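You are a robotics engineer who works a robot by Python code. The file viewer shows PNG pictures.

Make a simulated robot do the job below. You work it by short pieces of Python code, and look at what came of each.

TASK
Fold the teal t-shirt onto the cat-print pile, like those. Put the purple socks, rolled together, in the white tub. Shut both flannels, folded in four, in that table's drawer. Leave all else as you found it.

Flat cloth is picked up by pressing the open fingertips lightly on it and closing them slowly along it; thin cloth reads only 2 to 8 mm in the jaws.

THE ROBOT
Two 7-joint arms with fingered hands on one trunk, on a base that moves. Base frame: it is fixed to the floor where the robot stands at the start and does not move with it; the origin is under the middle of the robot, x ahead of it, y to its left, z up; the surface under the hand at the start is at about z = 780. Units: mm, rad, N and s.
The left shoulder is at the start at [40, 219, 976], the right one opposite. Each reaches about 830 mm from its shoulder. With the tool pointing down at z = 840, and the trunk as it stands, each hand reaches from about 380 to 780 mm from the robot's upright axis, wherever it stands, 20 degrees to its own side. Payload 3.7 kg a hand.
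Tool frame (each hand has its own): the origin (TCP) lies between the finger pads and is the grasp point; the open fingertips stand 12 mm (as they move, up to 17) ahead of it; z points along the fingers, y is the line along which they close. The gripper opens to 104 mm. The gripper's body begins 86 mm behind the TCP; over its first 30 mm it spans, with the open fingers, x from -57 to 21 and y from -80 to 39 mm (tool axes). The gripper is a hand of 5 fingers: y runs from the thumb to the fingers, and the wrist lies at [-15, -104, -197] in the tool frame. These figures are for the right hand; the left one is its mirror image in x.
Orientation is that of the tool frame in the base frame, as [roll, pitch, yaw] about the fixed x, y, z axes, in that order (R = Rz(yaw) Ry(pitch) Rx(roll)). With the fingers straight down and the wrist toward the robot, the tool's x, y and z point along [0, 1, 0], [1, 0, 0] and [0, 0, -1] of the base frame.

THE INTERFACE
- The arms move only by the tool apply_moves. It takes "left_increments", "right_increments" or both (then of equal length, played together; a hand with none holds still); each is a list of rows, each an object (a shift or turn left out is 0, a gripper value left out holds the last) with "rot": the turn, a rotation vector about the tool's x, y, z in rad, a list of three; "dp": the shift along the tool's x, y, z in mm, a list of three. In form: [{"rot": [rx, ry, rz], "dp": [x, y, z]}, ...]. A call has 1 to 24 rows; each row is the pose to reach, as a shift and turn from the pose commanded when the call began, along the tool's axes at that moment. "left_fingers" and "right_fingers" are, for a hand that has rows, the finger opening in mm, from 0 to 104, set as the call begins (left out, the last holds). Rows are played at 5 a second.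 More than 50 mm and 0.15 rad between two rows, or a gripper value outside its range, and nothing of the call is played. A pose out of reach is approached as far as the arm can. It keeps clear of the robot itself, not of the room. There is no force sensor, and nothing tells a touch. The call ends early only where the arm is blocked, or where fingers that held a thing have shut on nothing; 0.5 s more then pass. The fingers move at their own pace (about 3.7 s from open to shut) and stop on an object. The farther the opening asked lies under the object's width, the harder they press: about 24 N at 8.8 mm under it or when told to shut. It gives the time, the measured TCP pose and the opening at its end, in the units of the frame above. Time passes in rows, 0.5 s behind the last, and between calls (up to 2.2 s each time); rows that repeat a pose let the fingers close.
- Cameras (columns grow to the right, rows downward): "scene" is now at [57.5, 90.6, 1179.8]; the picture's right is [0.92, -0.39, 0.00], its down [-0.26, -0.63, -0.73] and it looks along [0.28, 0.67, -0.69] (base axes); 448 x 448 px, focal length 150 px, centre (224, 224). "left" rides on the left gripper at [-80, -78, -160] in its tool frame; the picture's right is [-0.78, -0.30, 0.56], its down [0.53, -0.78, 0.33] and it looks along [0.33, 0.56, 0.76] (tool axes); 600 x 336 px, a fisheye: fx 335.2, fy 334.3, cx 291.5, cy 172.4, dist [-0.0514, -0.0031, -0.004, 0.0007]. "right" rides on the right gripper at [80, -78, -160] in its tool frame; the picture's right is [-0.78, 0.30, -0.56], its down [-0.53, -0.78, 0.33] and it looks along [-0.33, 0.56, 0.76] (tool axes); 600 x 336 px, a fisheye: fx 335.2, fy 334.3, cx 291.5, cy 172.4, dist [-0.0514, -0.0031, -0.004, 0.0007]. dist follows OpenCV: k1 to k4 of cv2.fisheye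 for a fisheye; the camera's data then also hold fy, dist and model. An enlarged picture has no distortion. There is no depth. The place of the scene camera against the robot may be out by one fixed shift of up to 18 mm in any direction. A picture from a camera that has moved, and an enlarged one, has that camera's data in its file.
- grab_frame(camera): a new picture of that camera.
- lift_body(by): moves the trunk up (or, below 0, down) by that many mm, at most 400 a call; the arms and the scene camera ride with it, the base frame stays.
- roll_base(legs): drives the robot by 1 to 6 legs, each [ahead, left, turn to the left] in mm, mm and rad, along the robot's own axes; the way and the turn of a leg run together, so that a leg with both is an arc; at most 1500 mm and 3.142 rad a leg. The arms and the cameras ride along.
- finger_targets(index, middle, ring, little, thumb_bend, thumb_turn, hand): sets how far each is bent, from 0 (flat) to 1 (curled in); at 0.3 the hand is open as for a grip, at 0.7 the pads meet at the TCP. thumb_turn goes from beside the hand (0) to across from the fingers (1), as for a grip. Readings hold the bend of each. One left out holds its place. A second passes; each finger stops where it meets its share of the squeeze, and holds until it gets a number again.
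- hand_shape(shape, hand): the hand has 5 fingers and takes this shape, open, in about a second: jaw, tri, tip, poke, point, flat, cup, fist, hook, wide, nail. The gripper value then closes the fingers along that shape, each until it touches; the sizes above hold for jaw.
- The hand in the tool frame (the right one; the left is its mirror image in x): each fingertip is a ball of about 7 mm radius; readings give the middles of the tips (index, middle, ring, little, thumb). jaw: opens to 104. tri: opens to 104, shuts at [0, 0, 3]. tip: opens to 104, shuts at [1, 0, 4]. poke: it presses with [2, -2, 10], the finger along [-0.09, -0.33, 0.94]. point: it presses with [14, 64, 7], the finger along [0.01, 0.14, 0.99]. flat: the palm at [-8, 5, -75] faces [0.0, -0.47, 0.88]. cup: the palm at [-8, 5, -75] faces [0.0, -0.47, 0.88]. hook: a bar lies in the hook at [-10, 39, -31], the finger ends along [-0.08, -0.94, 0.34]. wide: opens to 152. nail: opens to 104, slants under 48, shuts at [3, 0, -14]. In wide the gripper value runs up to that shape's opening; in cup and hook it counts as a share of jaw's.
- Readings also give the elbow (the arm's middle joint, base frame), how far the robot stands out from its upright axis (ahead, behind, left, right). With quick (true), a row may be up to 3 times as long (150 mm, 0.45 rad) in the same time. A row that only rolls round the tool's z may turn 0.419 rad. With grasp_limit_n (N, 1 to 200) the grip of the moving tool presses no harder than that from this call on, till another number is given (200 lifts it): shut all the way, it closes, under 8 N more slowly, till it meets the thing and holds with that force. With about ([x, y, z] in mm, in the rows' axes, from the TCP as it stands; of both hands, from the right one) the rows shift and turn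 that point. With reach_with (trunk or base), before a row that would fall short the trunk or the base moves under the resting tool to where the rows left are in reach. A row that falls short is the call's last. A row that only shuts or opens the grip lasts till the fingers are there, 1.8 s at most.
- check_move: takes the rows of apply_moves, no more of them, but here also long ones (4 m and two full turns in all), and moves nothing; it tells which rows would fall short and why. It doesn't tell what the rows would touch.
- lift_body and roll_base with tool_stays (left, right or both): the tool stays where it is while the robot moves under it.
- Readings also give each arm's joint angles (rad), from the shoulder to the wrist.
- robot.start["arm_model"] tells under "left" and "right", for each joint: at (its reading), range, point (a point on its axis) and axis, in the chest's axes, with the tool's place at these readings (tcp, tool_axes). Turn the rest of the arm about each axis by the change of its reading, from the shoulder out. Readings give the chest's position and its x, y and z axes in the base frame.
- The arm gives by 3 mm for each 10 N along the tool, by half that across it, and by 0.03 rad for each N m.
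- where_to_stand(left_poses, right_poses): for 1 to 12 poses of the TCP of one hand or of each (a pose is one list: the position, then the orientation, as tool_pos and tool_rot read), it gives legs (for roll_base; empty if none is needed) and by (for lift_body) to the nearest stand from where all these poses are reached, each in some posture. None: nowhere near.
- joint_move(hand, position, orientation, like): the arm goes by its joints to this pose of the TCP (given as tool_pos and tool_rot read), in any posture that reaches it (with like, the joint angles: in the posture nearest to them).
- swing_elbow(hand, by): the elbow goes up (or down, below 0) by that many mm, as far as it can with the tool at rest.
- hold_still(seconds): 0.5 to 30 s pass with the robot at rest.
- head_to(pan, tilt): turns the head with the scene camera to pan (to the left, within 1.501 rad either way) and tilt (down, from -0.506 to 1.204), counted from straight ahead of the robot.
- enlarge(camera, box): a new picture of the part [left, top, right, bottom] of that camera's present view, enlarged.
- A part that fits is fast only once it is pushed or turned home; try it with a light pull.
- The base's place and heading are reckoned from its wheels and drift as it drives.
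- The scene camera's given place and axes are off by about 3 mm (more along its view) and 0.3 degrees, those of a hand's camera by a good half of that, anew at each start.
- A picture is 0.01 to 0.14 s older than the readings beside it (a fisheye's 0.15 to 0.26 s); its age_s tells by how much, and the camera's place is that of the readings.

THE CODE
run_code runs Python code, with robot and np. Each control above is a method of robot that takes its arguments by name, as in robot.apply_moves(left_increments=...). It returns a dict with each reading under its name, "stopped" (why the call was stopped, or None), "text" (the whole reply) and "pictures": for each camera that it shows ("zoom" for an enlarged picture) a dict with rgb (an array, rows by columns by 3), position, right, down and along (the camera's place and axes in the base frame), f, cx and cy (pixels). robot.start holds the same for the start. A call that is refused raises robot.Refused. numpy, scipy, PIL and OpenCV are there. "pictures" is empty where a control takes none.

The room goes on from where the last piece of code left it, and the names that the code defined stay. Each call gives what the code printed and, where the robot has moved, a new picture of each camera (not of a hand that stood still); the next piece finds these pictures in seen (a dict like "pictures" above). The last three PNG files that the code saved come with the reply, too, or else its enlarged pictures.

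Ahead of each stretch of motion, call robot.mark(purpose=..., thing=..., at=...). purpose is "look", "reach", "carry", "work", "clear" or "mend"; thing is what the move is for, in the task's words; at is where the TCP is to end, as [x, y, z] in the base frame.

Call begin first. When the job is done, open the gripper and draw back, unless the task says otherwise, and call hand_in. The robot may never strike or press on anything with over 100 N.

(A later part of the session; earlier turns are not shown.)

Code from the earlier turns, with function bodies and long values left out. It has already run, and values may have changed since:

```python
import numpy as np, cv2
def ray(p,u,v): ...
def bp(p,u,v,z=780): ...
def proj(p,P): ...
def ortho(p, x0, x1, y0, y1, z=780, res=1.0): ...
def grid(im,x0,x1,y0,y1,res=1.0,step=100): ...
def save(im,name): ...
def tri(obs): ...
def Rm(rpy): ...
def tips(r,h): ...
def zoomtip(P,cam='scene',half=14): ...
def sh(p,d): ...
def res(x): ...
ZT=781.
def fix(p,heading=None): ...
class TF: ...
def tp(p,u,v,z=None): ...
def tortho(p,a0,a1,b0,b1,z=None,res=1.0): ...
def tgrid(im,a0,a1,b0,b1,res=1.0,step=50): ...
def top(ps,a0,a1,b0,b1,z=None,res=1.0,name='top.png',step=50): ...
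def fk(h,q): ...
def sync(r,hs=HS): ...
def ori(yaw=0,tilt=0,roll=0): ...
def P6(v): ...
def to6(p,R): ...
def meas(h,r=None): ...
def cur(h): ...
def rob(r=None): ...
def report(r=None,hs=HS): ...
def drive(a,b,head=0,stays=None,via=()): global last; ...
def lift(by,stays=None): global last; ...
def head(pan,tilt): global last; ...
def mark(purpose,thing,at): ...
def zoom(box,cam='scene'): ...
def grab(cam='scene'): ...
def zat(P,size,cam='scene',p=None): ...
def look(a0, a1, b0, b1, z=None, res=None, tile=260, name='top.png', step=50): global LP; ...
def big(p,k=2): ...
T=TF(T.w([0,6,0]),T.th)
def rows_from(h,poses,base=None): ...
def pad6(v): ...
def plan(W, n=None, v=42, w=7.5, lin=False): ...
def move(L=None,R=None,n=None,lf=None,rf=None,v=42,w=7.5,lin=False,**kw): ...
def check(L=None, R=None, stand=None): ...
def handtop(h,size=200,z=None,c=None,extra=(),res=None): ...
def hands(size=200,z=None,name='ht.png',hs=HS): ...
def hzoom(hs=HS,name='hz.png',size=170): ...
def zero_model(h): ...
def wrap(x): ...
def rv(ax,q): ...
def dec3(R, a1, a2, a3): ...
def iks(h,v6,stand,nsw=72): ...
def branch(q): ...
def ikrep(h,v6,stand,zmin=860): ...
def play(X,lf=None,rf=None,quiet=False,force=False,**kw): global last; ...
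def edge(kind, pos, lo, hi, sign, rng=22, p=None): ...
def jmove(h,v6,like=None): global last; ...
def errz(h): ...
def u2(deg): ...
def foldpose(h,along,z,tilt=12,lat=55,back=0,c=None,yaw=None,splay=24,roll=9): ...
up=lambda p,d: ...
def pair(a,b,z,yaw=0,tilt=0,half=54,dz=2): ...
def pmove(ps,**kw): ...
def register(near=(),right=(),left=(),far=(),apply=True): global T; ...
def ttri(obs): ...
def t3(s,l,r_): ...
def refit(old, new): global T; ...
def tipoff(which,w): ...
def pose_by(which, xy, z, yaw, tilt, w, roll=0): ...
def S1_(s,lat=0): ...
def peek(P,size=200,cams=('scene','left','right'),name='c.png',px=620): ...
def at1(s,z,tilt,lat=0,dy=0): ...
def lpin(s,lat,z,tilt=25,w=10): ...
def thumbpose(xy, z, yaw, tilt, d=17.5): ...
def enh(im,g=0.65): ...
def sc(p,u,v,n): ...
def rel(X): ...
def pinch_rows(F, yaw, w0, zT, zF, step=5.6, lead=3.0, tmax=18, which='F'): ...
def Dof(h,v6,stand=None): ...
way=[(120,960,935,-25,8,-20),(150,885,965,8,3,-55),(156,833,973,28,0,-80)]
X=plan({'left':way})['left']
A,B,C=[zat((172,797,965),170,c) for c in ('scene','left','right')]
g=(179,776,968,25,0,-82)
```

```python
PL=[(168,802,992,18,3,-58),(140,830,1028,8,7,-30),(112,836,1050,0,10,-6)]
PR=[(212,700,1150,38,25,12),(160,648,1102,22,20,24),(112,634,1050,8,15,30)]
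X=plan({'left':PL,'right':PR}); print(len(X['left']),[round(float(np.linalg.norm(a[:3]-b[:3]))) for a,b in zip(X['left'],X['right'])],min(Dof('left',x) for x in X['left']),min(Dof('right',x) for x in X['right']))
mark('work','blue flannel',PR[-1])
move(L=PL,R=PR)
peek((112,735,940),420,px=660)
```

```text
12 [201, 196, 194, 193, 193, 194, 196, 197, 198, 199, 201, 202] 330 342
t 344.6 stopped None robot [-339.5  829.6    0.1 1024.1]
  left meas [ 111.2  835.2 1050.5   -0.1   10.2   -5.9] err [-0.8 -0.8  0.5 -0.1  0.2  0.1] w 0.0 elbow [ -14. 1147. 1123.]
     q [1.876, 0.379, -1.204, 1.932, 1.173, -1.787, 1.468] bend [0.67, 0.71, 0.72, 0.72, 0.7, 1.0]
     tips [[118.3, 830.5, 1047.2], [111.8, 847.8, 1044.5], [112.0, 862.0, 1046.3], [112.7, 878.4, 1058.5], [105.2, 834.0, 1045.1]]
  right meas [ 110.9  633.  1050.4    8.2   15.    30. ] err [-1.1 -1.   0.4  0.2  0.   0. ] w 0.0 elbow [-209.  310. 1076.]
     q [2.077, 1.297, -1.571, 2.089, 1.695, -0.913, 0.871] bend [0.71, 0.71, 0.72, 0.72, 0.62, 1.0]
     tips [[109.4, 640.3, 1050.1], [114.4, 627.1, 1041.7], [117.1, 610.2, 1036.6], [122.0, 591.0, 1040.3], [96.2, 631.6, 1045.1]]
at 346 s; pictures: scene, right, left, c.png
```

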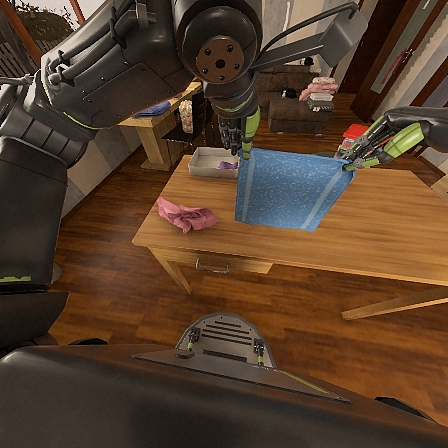

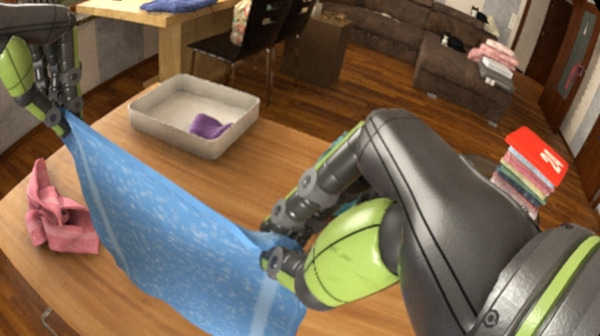

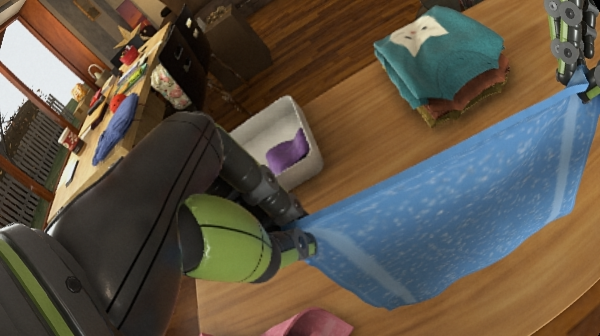

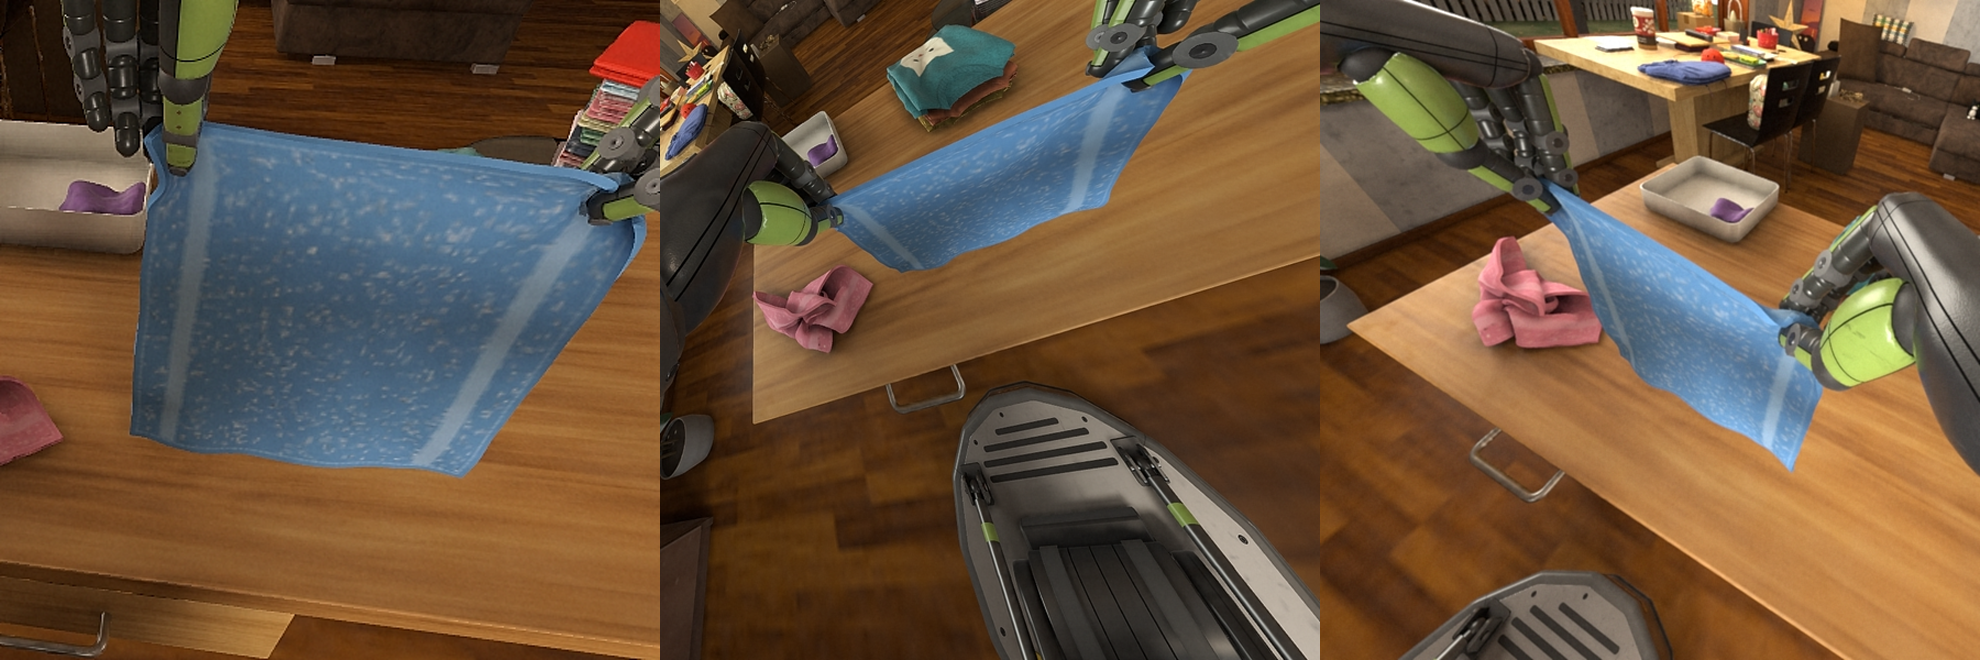

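```python
A,B,C=[zat((112,735,940),420,c) for c in ('scene','left','right')]
for nm,obs in dict(BL=[sc(A,131,433,660),sc(C,314,364,660),sc(B,242,271,660)],
                   BR=[sc(A,463,476,660),sc(C,472,469,660),sc(B,447,208,660)]).items():
    print(nm,*ttri(obs))
save(np.zeros((8,8,3),np.uint8),'z.png')
```

```text
BL [121.7 849.2 789.3] [12.1  9.6  4. ]
BR [ 90.4 601.6 832. ] [9.7 4.2 7.9]
at 348 s; pictures: z.png
```

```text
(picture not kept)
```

```python
ZL=[zat((112,845,820),120,c) for c in ('scene','left','right')]; ZR=[zat((105,610,825),120,c) for c in ('scene','left','right')]
save(np.vstack([np.hstack([cv2.resize(p['rgb'],(450,450),interpolation=cv2.INTER_CUBIC) for p in Z]) for Z in (ZL,ZR)]),'c.png')
```

```text
at 348 s; pictures: c.png
```

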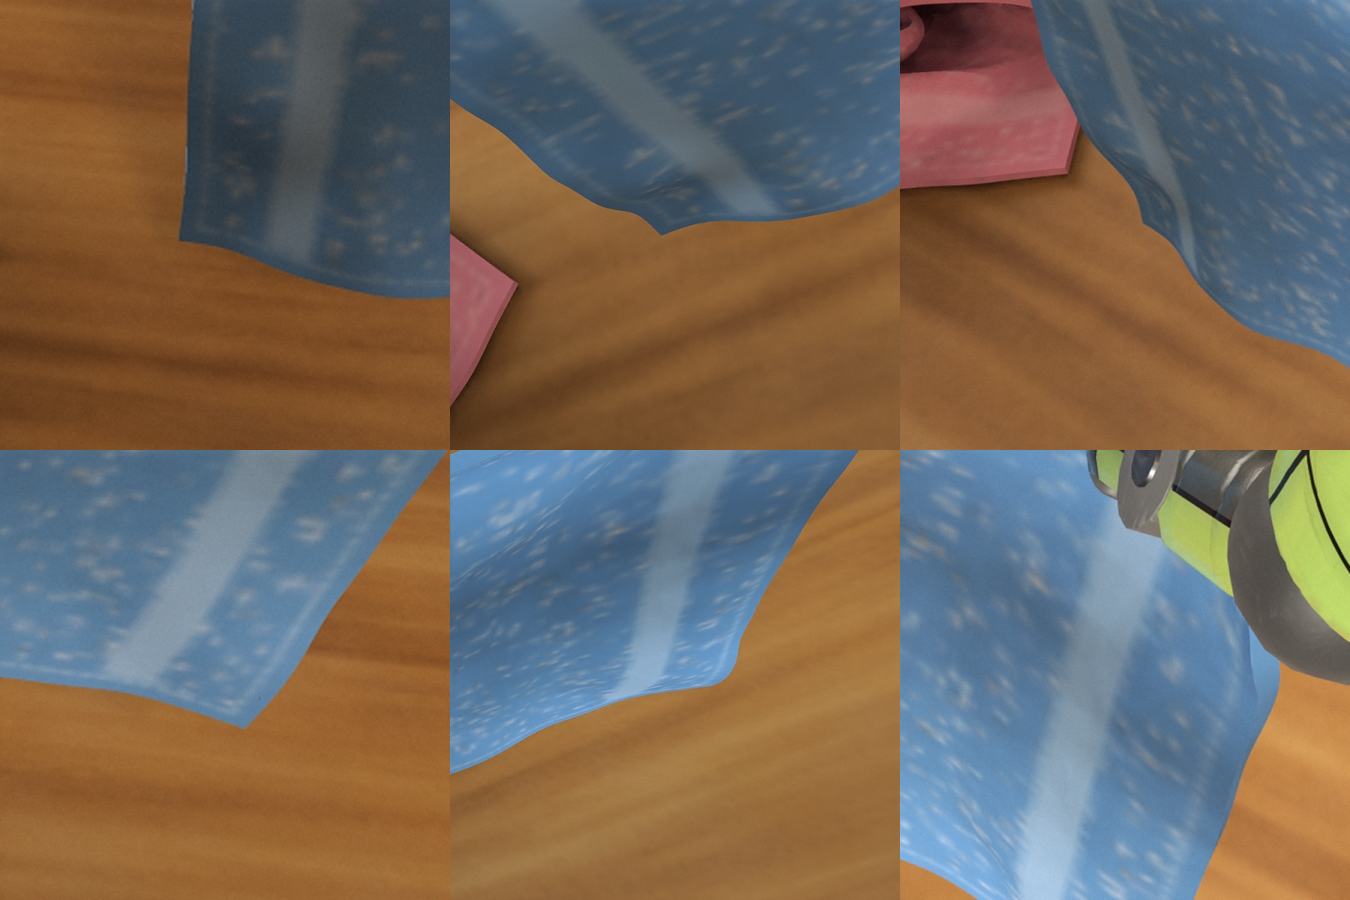

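```python
seg=[(120,1024),(165,990),(215,940),(250,897)]
PL=[(a,836,z,0,10,-5) for a,z in seg]; PR=[(a,634,z,y,14,28) for (a,z),y in zip(seg,(9,11,13,15))]
mark('work','blue flannel',PR[-1])
move(L=PL,R=PR,n=[2,3,3,3])
look(40,300,560,920,z=ZT+3,res=0.35)
```

```text
t 350.2 stopped None robot [-339.5  829.6    0.1 1024.4]
  left meas [249.6 834.6 897.6  -0.2   9.8  -5.1] err [-0.4 -1.4  0.6 -0.2 -0.2 -0.1] w 0.0 elbow [   4. 1141. 1039.]
     q [1.609, 0.361, -1.466, 1.62, 0.852, -1.36, 1.323] bend [0.67, 0.71, 0.72, 0.72, 0.7, 1.0]
     tips [[256.7, 829.9, 894.2], [250.2, 847.2, 891.8], [250.5, 861.5, 893.8], [251.2, 877.7, 906.2], [243.6, 833.4, 892.2]]
  right meas [250.4 633.6 897.8  15.1  14.1  28.1] err [ 0.4 -0.4  0.8  0.1  0.1  0.1] w 0.0 elbow [-117.  350. 1042.]
     q [1.676, 1.014, -1.681, 1.604, 1.847, -0.559, 0.305] bend [0.71, 0.71, 0.72, 0.72, 0.62, 1.0]
     tips [[248.0, 640.7, 897.3], [253.8, 627.9, 889.5], [259.0, 611.2, 884.7], [265.9, 592.7, 889.0], [235.9, 630.4, 892.7]]
at 350 s; pictures: scene, right, left, top.png
```

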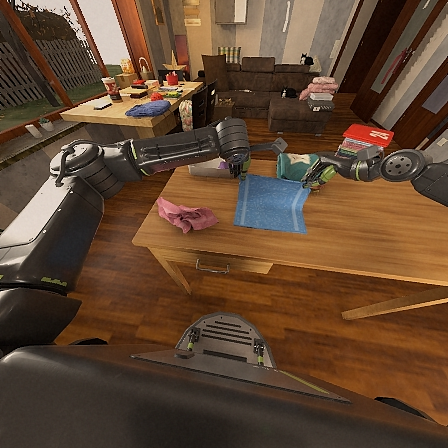

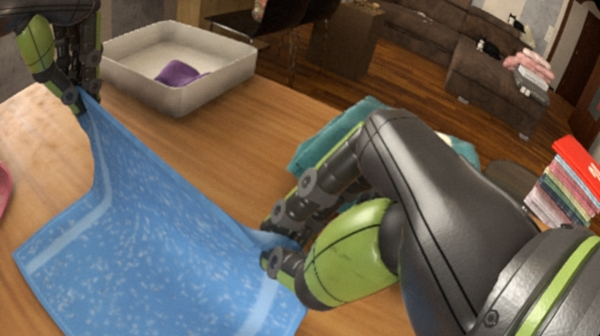

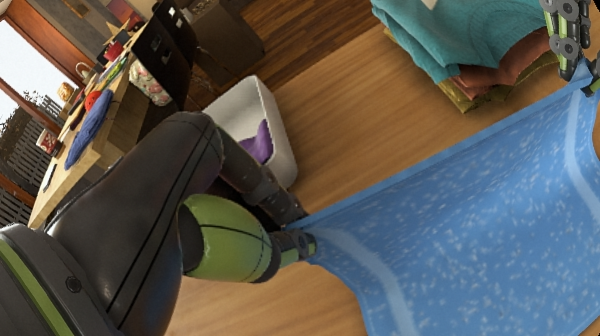

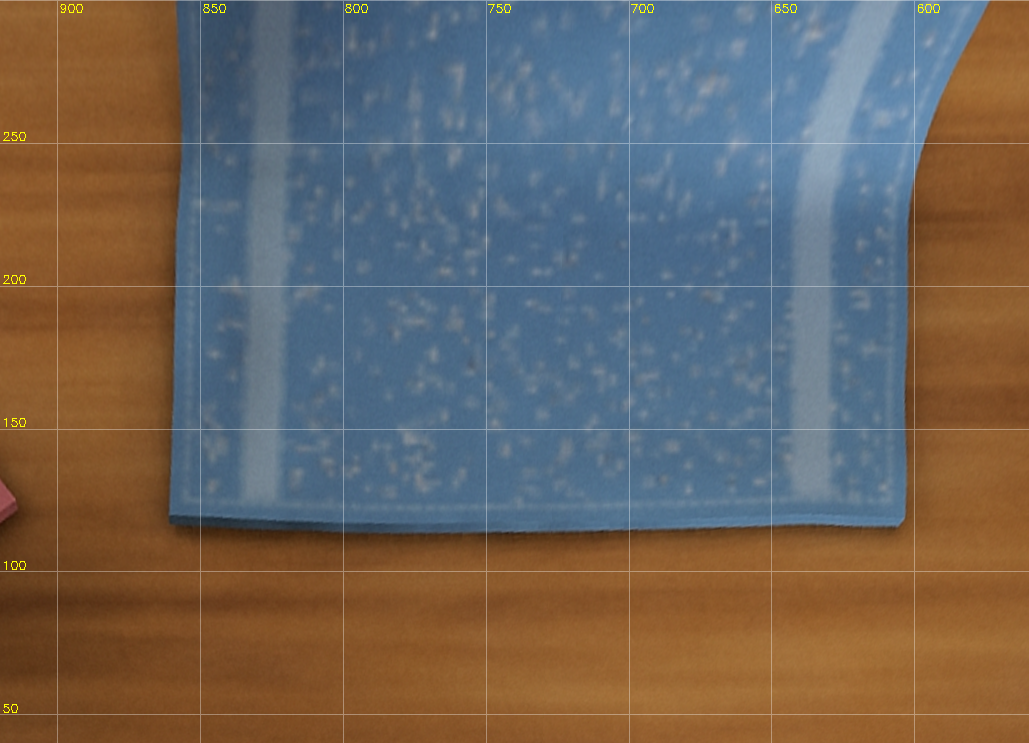

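```python
seg=[(215,896),(176,872),(150,838),(140,814)]
PL=[(a,836,z,0,t,r) for (a,z),t,r in zip(seg,(14,18,18,14),(-4,-3,-1,0))]
PR=[(a,633,z+3,y,t,r) for (a,z),y,t,r in zip(seg,(18,24,31,36),(16,18,18,14),(24,18,10,5))]
mark('work','blue flannel',PR[-1])
move(L=PL,R=PR,n=[2,2,2,2])
look(40,300,560,920,z=ZT+3,res=0.35)
hzoom()
```

```text
t 352.4 stopped None robot [-339.5  829.6    0.1 1023.3]
  left meas [138.7 834.4 814.4  -0.1  14.   -0. ] err [-1.3 -1.6  0.4 -0.1  0.  -0. ] w 0.0 elbow [   2. 1144.  997.]
     q [1.485, 0.372, -1.632, 2.051, 0.571, -1.63, 1.679] bend [0.67, 0.71, 0.72, 0.72, 0.7, 1.0]
     tips [[146.1, 830.2, 811.1], [141.0, 847.3, 810.7], [139.2, 861.5, 813.0], [138.7, 876.6, 826.7], [133.2, 833.6, 808.5]]
  right meas [139.  632.6 817.4  36.2  14.    5. ] err [-1.  -0.4  0.4  0.2  0.   0. ] w 0.0 elbow [-171.  319. 1034.]
     q [1.688, 1.211, -1.852, 2.053, 1.34, -0.517, 0.344] bend [0.71, 0.71, 0.72, 0.72, 0.62, 1.0]
     tips [[135.2, 638.2, 814.1], [145.3, 625.8, 812.2], [154.9, 610.6, 814.4], [164.9, 597.3, 825.9], [128.5, 624.0, 811.0]]
at 352 s; pictures: scene, right, left, top.png, hz.png
```

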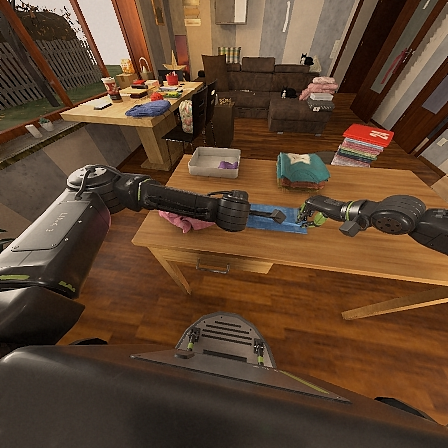

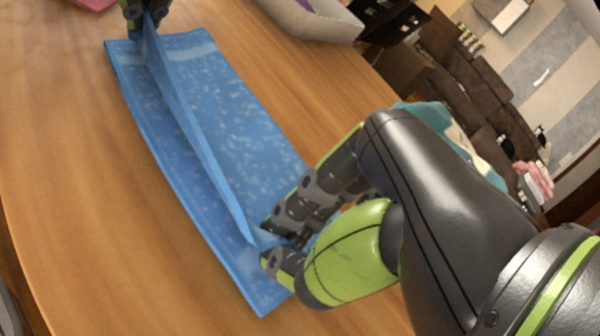

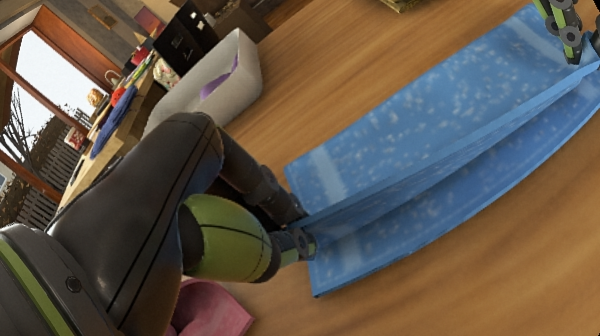

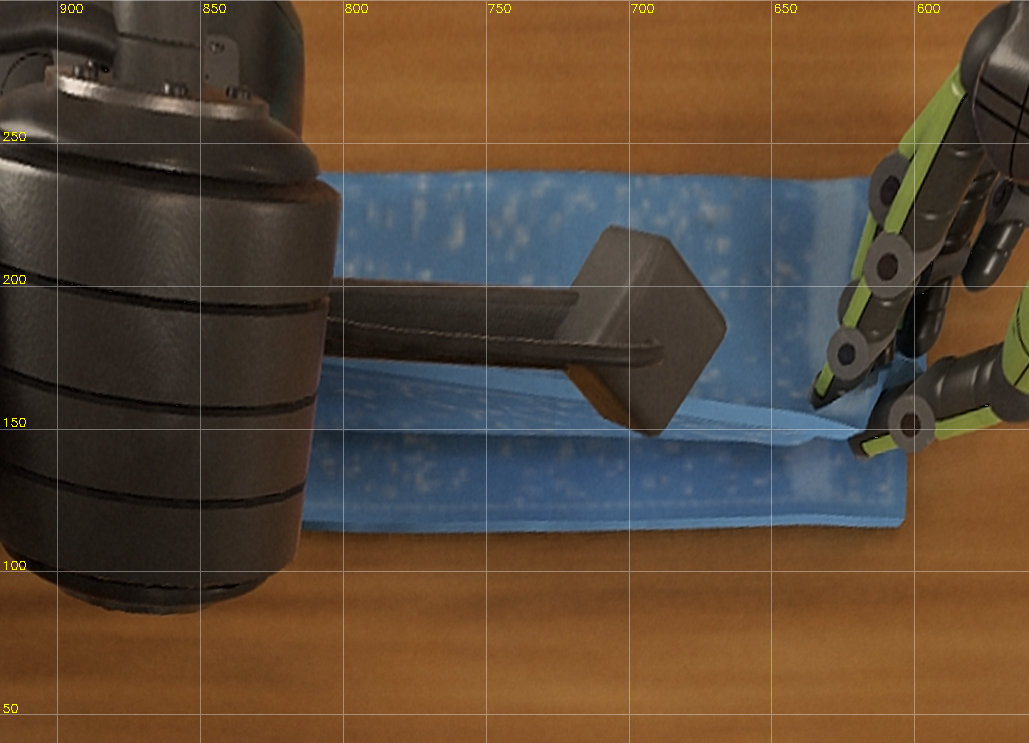

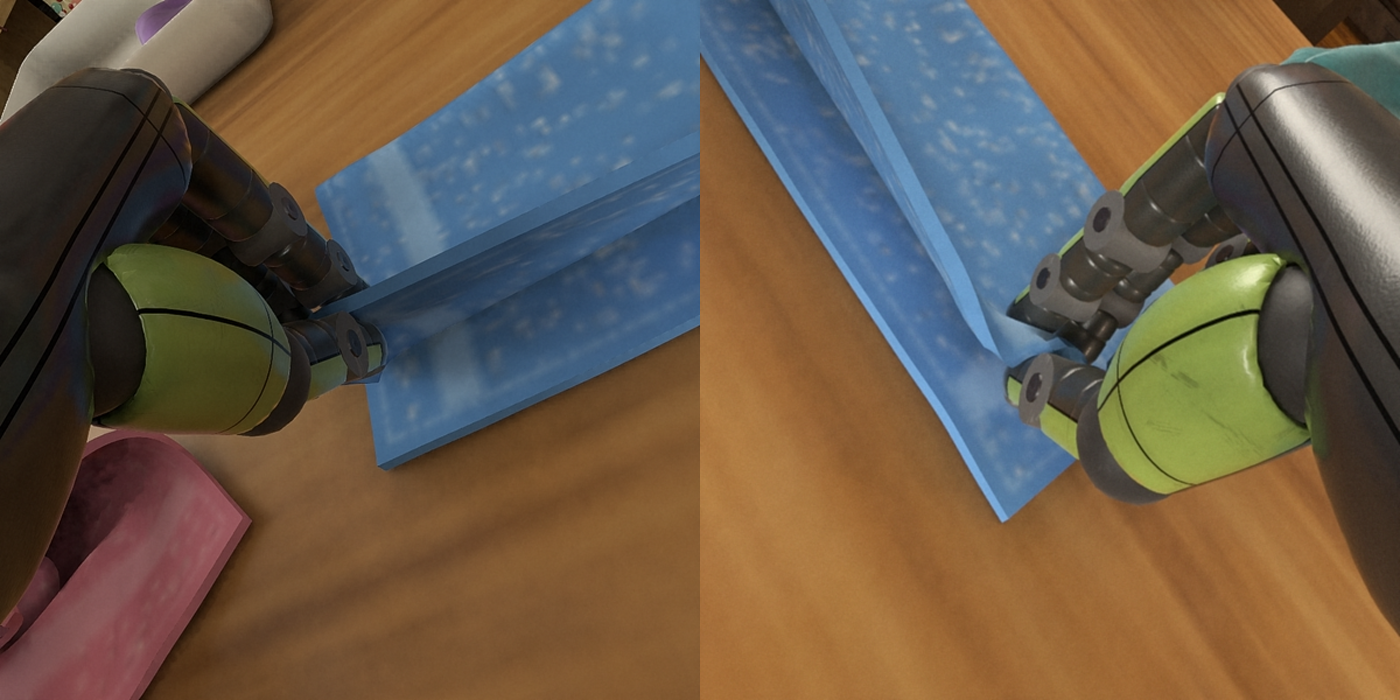

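```python
FL=np.array([151.0,836.0]); FR=np.array([151.0,637.0])
PL=[pose_by('F',FL,795,0,6,0)]; PR=[pose_by('F',FR,798.5,36,6,0)]
move(L=PL,R=PR,n=[2],quiet=True)
ws=[10,16,22,28,34,40,42]
PL=[pose_by('F',FL,795,0,t,w) for w,t in zip(ws,(3,0,-2,-3,-3,-3,-3))]; PR=[pose_by('F',FR,798.5,36,t,w) for w,t in zip(ws,(3,0,-2,-3,-3,-3,-3))]
mark('clear','blue flannel',up(PR[-1],45))
move(L=PL,R=PR,n=[1]*len(ws),lf=42,rf=42,lin=True,quiet=True,grasp_limit_n=200)
move(L=[up(PL[-1],20),(135,880,865,-20,0,0)],R=[up(PR[-1],20),(150,600,850,55,2,0)],n=[2,3])
look(40,300,560,920,z=ZT+6,res=0.35)
hzoom(size=260)
```

```text
t 356.7 stopped None robot [-339.5  829.6    0.1 1025.6]
  left meas [134.2 879.7 866.2 -20.1   0.5   0.1] err [-0.8 -0.3  1.2 -0.1  0.5  0.1] w 42.3 elbow [ -29. 1213. 1023.]
     q [1.546, 0.613, -1.412, 2.019, 1.044, -1.384, 1.073] bend [0.54, 0.54, 0.54, 0.54, 0.53, 1.0]
     tips [[158.5, 864.3, 861.9], [164.4, 880.0, 862.0], [171.7, 896.4, 866.3], [176.7, 909.6, 878.2], [106.3, 889.5, 863.1]]
  right meas [149.7 599.9 850.3  54.7   2.2   0.2] err [-0.3 -0.1  0.3 -0.3  0.2  0.2] w 43.2 elbow [-145.  333. 1048.]
     q [1.731, 1.115, -1.716, 1.798, 1.866, -0.901, -0.363] bend [0.54, 0.54, 0.54, 0.54, 0.54, 1.0]
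     tips [[162.6, 627.2, 848.3], [175.8, 616.5, 848.3], [188.6, 606.9, 851.0], [201.7, 600.7, 863.2], [132.8, 576.4, 846.4]]
at 357 s; pictures: scene, right, left, top.png, hz.png
```

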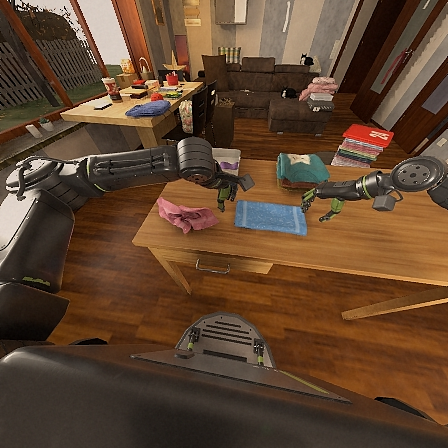

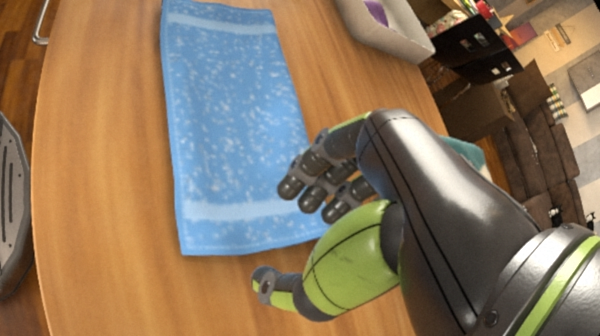

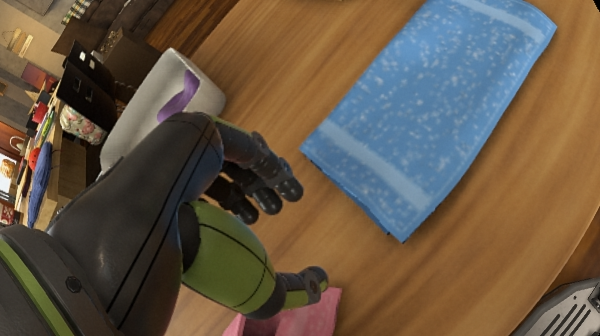

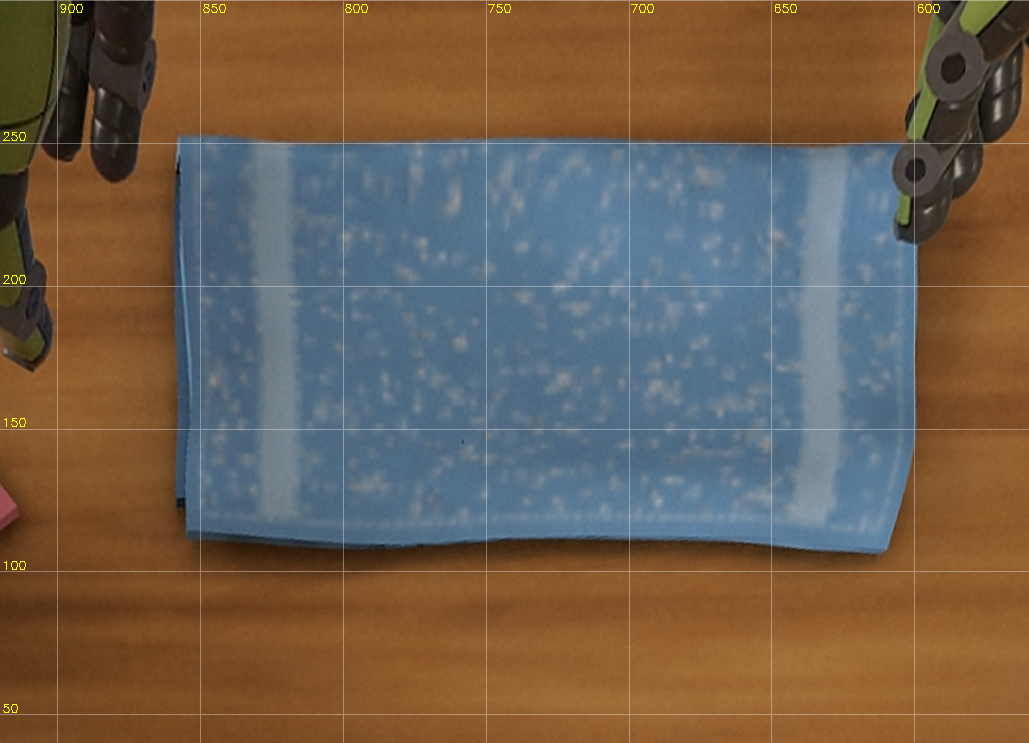

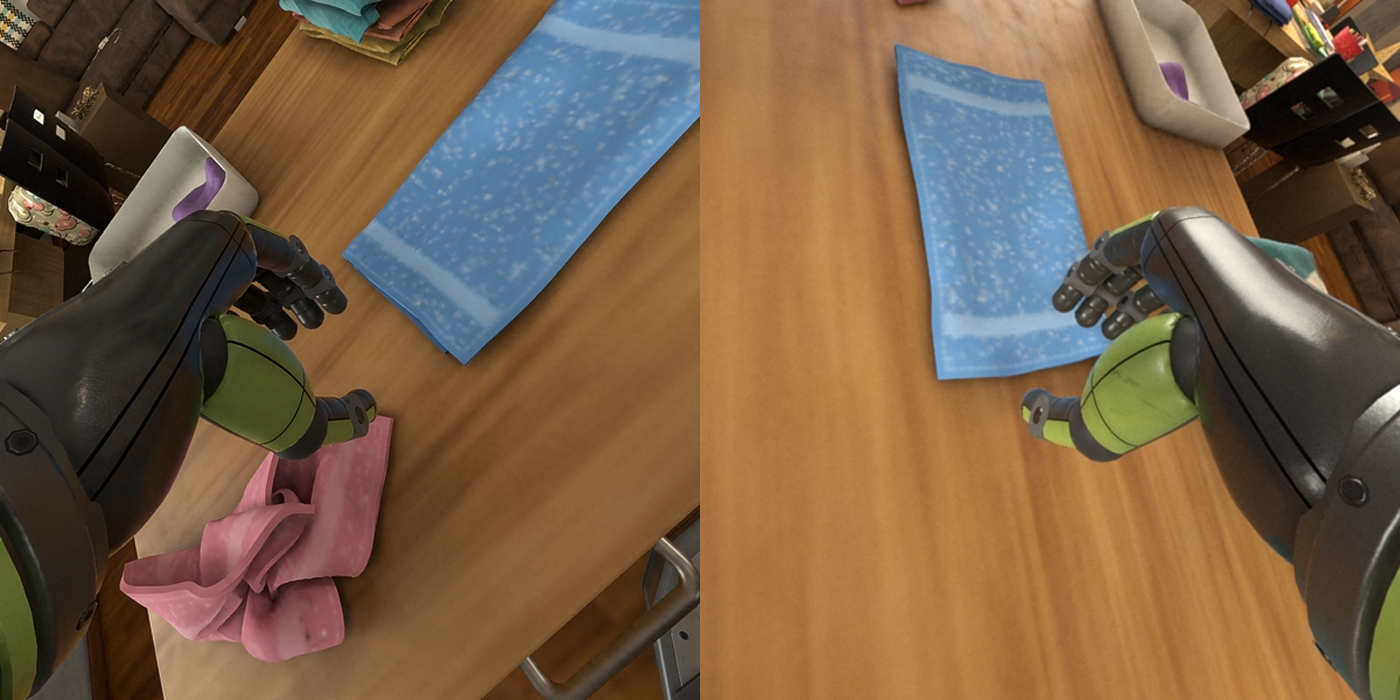

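```python
def pinch_rows(F,yaw,w0,zT,zF,step=5.6,lead=3.0,tmax=10,back=0):
    ws=list(np.arange(w0-step-lead,0,-step))+[0,0]; P=[]
    for i,w in enumerate(ws):
        t=float(np.clip(np.degrees(np.arcsin(np.clip((zF-zT+0.5)/(w+22),-1,1))),-tmax,tmax))
        P.append(pose_by('F',np.array(F)-u2(yaw)*back*i/len(ws),zF,yaw,t,w))
    return P
yaw=90; w0=42
th=np.array([172.0,589.0])
p0=pose_by('T',th,787.8,yaw,6.5,w0); print(np.round(p0,1))
mark('reach','blue flannel',p0)
move(R=[(165,610,835,76,5,0),up(p0,18)],n=[3,3])
hands(180,ZT+5,hs=('right',))
```

```text
[172.  617.5 794.1  90.    6.5   0. ]
t 358.8 stopped None robot [-339.5  829.6    0.1 1024.6]
  right meas [172.5 616.7 812.8  90.1   6.6   0. ] err [ 0.5 -0.8  0.7  0.1  0.1  0. ] w 43.2 elbow [ -84.  376. 1015.]
     q [1.525, 0.883, -1.587, 1.354, 2.269, -1.213, -1.26] bend [0.54, 0.54, 0.54, 0.54, 0.54, 1.0]
     tips [[167.2, 646.4, 813.0], [184.1, 645.4, 813.0], [200.1, 644.7, 815.7], [214.3, 646.3, 828.2], [172.3, 588.1, 806.7]]
at 359 s; pictures: scene, right, ht.png
```

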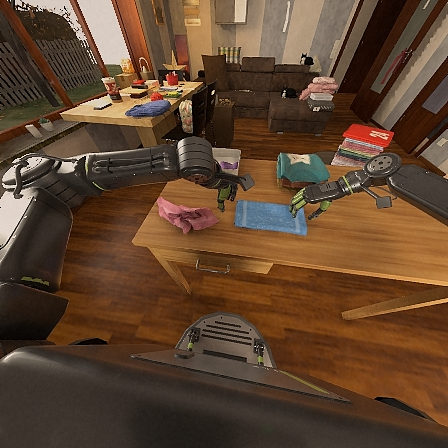

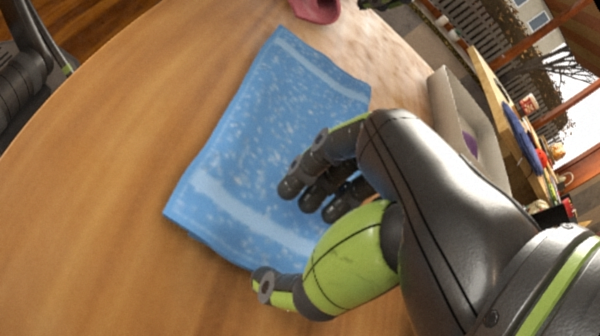

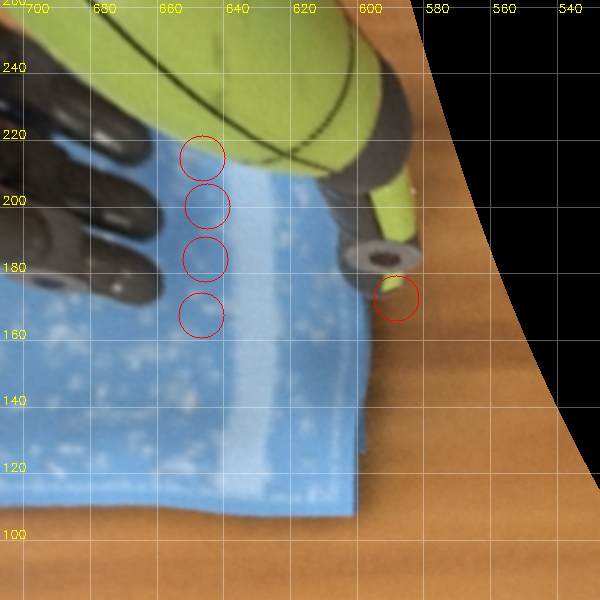

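```python
th=np.array([172.0,587.0]); F=th+u2(yaw)*(w0+16)
p0=pose_by('T',th,787.8,yaw,6.5,w0)
move(R=[up(p0,6),p0],n=[1,1])
P=pinch_rows(F,yaw,w0,787.8,794,back=4)
move(R=P,n=[1]*len(P),rf=0,lin=True,grasp_limit_n=20)
mark('work','blue flannel',(172,820,805))
move(R=[(172,642,835,90,6,0)],n=[3])
peek((175,640,815),200,px=660)
```

```text
t 359.5 stopped None robot [-339.5  829.6    0.1 1024.7]
  right meas [172.3 614.8 795.6  90.2   6.6   0. ] err [ 0.3 -0.7  1.5  0.2  0.1  0. ] w 43.5 elbow [ -84.  376. 1007.]
     q [1.487, 0.881, -1.581, 1.344, 2.262, -1.196, -1.288] bend [0.54, 0.54, 0.54, 0.54, 0.53, 1.0]
     tips [[167.0, 644.6, 795.8], [183.9, 643.5, 795.8], [199.9, 642.9, 798.5], [214.1, 644.5, 811.0], [172.2, 586.2, 789.5]]
t 361.5 stopped None robot [-339.5  829.7    0.1 1025.2]
  right meas [172.5 633.2 797.6  90.3  10.3  -0.2] err [ 0.5  0.2  1.5  0.3  0.3 -0.2] w 0.0 elbow [ -82.  380. 1004.]
     q [1.47, 0.869, -1.578, 1.347, 2.318, -1.157, -1.311] bend [0.68, 0.69, 0.72, 0.72, 0.7, 1.0]
     tips [[166.8, 640.1, 793.6], [183.4, 640.5, 792.6], [200.6, 634.6, 798.6], [215.7, 633.1, 809.1], [173.0, 621.5, 790.6]]
t 362.8 stopped None robot [-339.5  829.6    0.1 1025.2]
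  right meas [172.6 641.3 834.9  90.1   5.9  -0.3] err [ 0.6 -0.7 -0.1  0.1 -0.1 -0.3] w 0.0 elbow [ -76.  384. 1025.]
     q [1.569, 0.85, -1.58, 1.395, 2.244, -1.201, -1.168] bend [0.69, 0.7, 0.72, 0.72, 0.7, 1.0]
     tips [[165.1, 646.7, 830.3], [184.2, 646.9, 830.5], [200.6, 641.5, 834.4], [215.8, 641.9, 846.4], [175.2, 634.4, 830.2]]
at 363 s; pictures: scene, right, c.png
```

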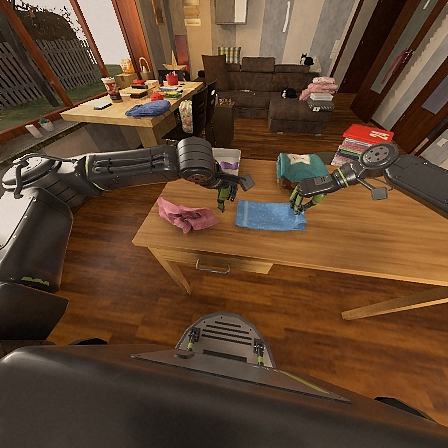

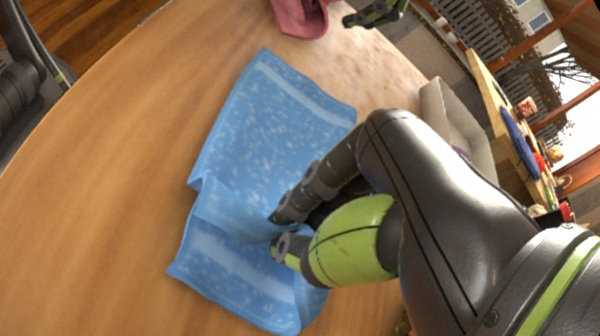

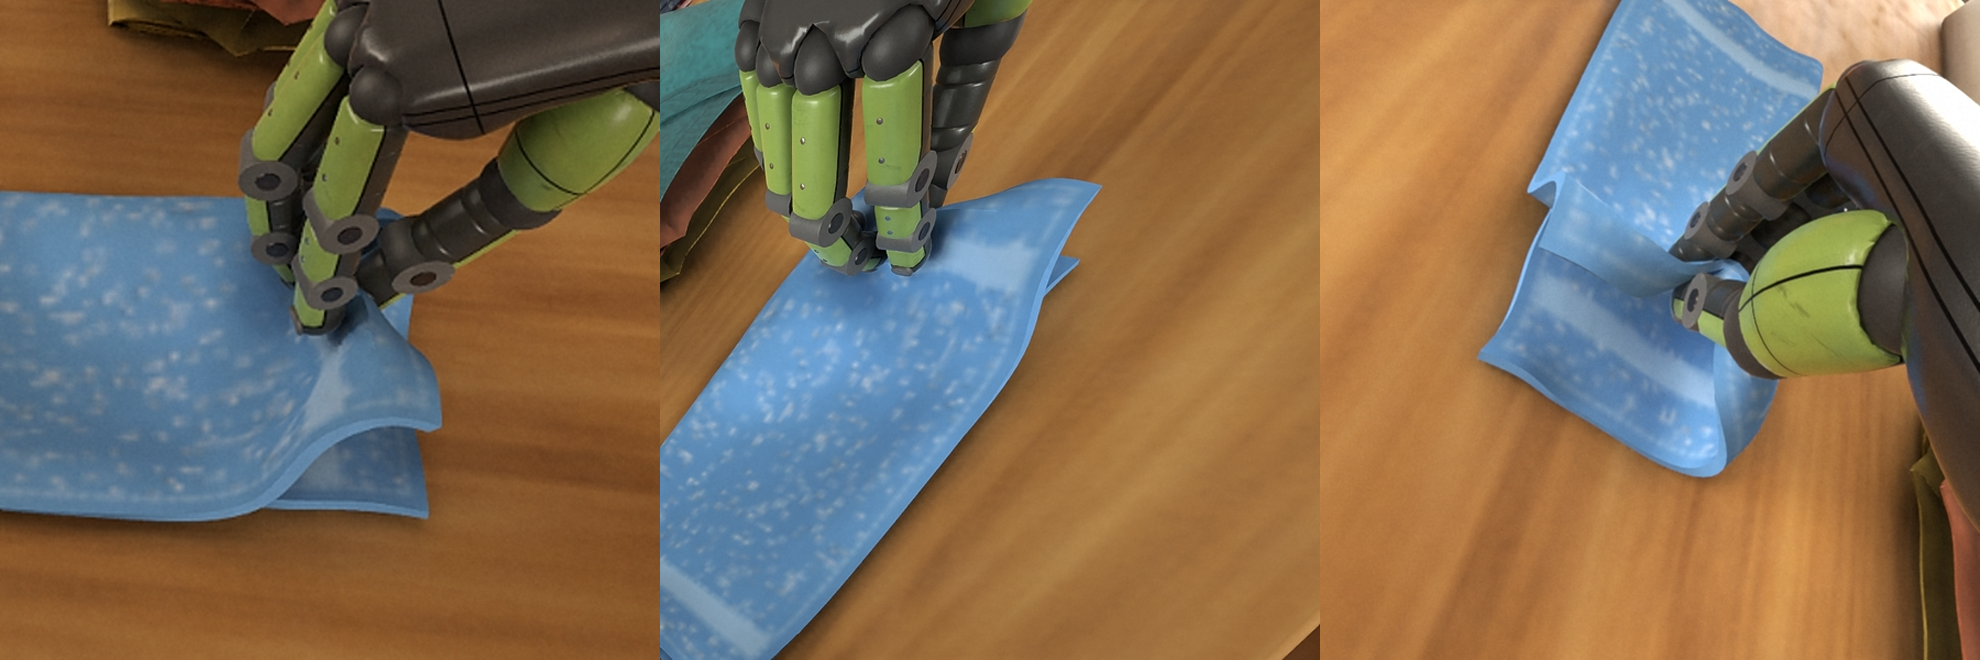

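```python
mark('mend','blue flannel',(178,641,792))
F=np.array([182.0,641.0])
move(R=[pose_by('F',F,806,90,4,0),pose_by('F',F,794,90,2,0)],n=[2,1],quiet=True)
ws=[8,14,20,26,32,38,44,50]
P=[pose_by('F',F,z,90,t,w) for w,t,z in zip(ws,(0,-3,-5,-6,-6,-6,-6,-6),(794,794,794,794,795,797,802,808))]
move(R=P,n=[1]*len(P),rf=56,lin=True,quiet=True,grasp_limit_n=200)
move(R=[(178,625,818,90,-2,0),(176,640,812,90,0,0)],n=[2,1])
hands(200,ZT+5,hs=('right',))
look(40,300,560,920,z=ZT+6,res=0.35)
```

```text
t 366.8 stopped None robot [-339.5  829.6    0.1 1023.6]
  right meas [176.2 639.6 812.6  89.9   0.1   0.1] err [ 0.2 -0.4  0.6 -0.1  0.1  0.1] w 56.4 elbow [ -67.  394. 1029.]
     q [1.597, 0.808, -1.655, 1.386, 2.178, -1.185, -1.129] bend [0.48, 0.48, 0.48, 0.49, 0.48, 1.0]
     tips [[170.9, 675.0, 808.5], [187.3, 674.4, 808.6], [203.3, 674.5, 812.1], [218.9, 675.8, 825.1], [175.4, 603.3, 809.3]]
at 367 s; pictures: scene, right, ht.png, top.png
```

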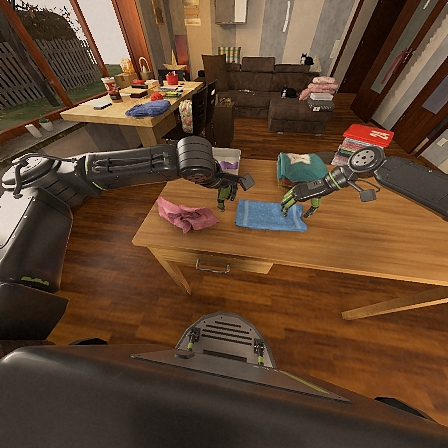

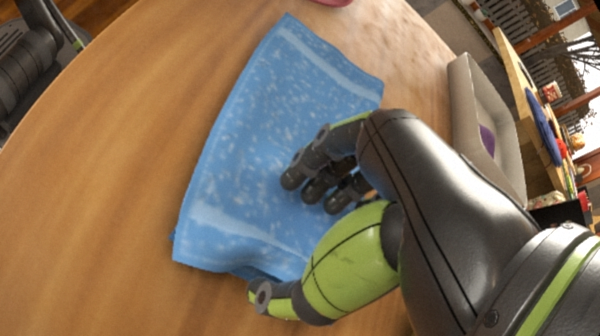

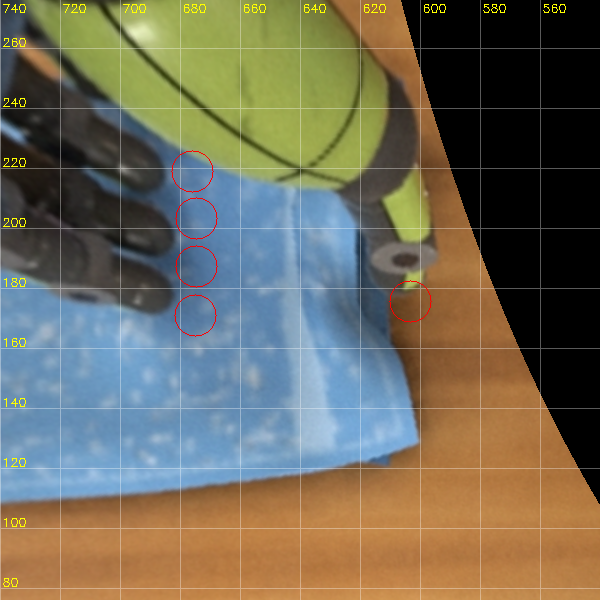

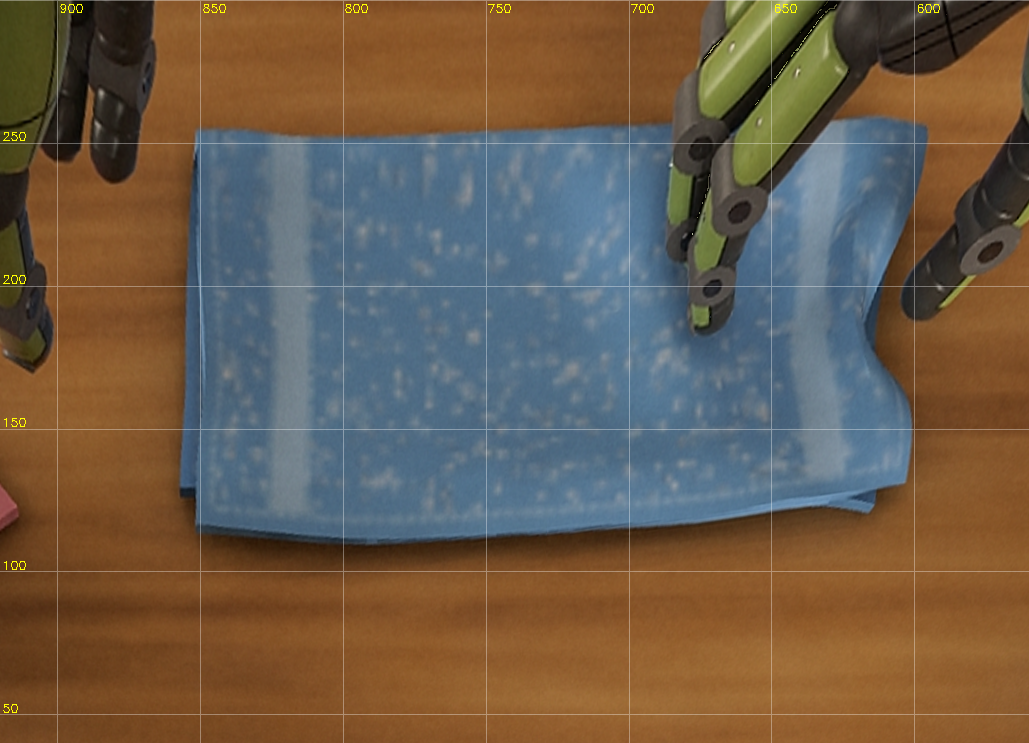

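```python
w0=56; yaw=91
th=np.array([178.0,615.0]); F=th+u2(yaw)*(w0+16)
p0=pose_by('T',th,788.8,yaw,1,w0)
mark('mend','blue flannel',p0)
move(R=[up(p0,12),p0],n=[2,2])
P=pinch_rows(F,yaw,w0,788.6,789.8,back=10,tmax=4)
move(R=P,n=[1]*len(P),rf=0,lin=True,grasp_limit_n=24)
peek((180,665,800),170,px=660)
```

```text
t 367.9 stopped None robot [-339.5  829.6    0.1 1023.8]
  right meas [178.  650.7 796.5  90.8   1.3  -0.4] err [ 0.6 -0.3  4.1 -0.2  0.3 -0.4] w 56.1 elbow [ -63.  399. 1018.]
     q [1.55, 0.787, -1.641, 1.374, 2.175, -1.152, -1.161] bend [0.48, 0.49, 0.49, 0.49, 0.48, 1.0]
     tips [[172.2, 686.1, 793.1], [188.6, 685.7, 793.4], [204.6, 686.0, 797.0], [220.1, 687.3, 810.1], [177.8, 614.4, 792.5]]
t 370.7 stopped None robot [-339.5  829.7    0.1 1021.8]
  right meas [178.5 671.6 797.2  91.2   4.   -0.5] err [ 1.5  1.9  4.5  0.2 -0.  -0.5] w 5.1 elbow [ -58.  404. 1016.]
     q [1.552, 0.764, -1.653, 1.374, 2.224, -1.115, -1.175] bend [0.69, 0.7, 0.71, 0.72, 0.58, 1.0]
     tips [[171.1, 673.9, 792.9], [189.0, 677.3, 792.7], [206.4, 672.2, 796.8], [222.1, 673.3, 809.7], [177.5, 648.4, 792.5]]
at 371 s; pictures: scene, right, c.png
```

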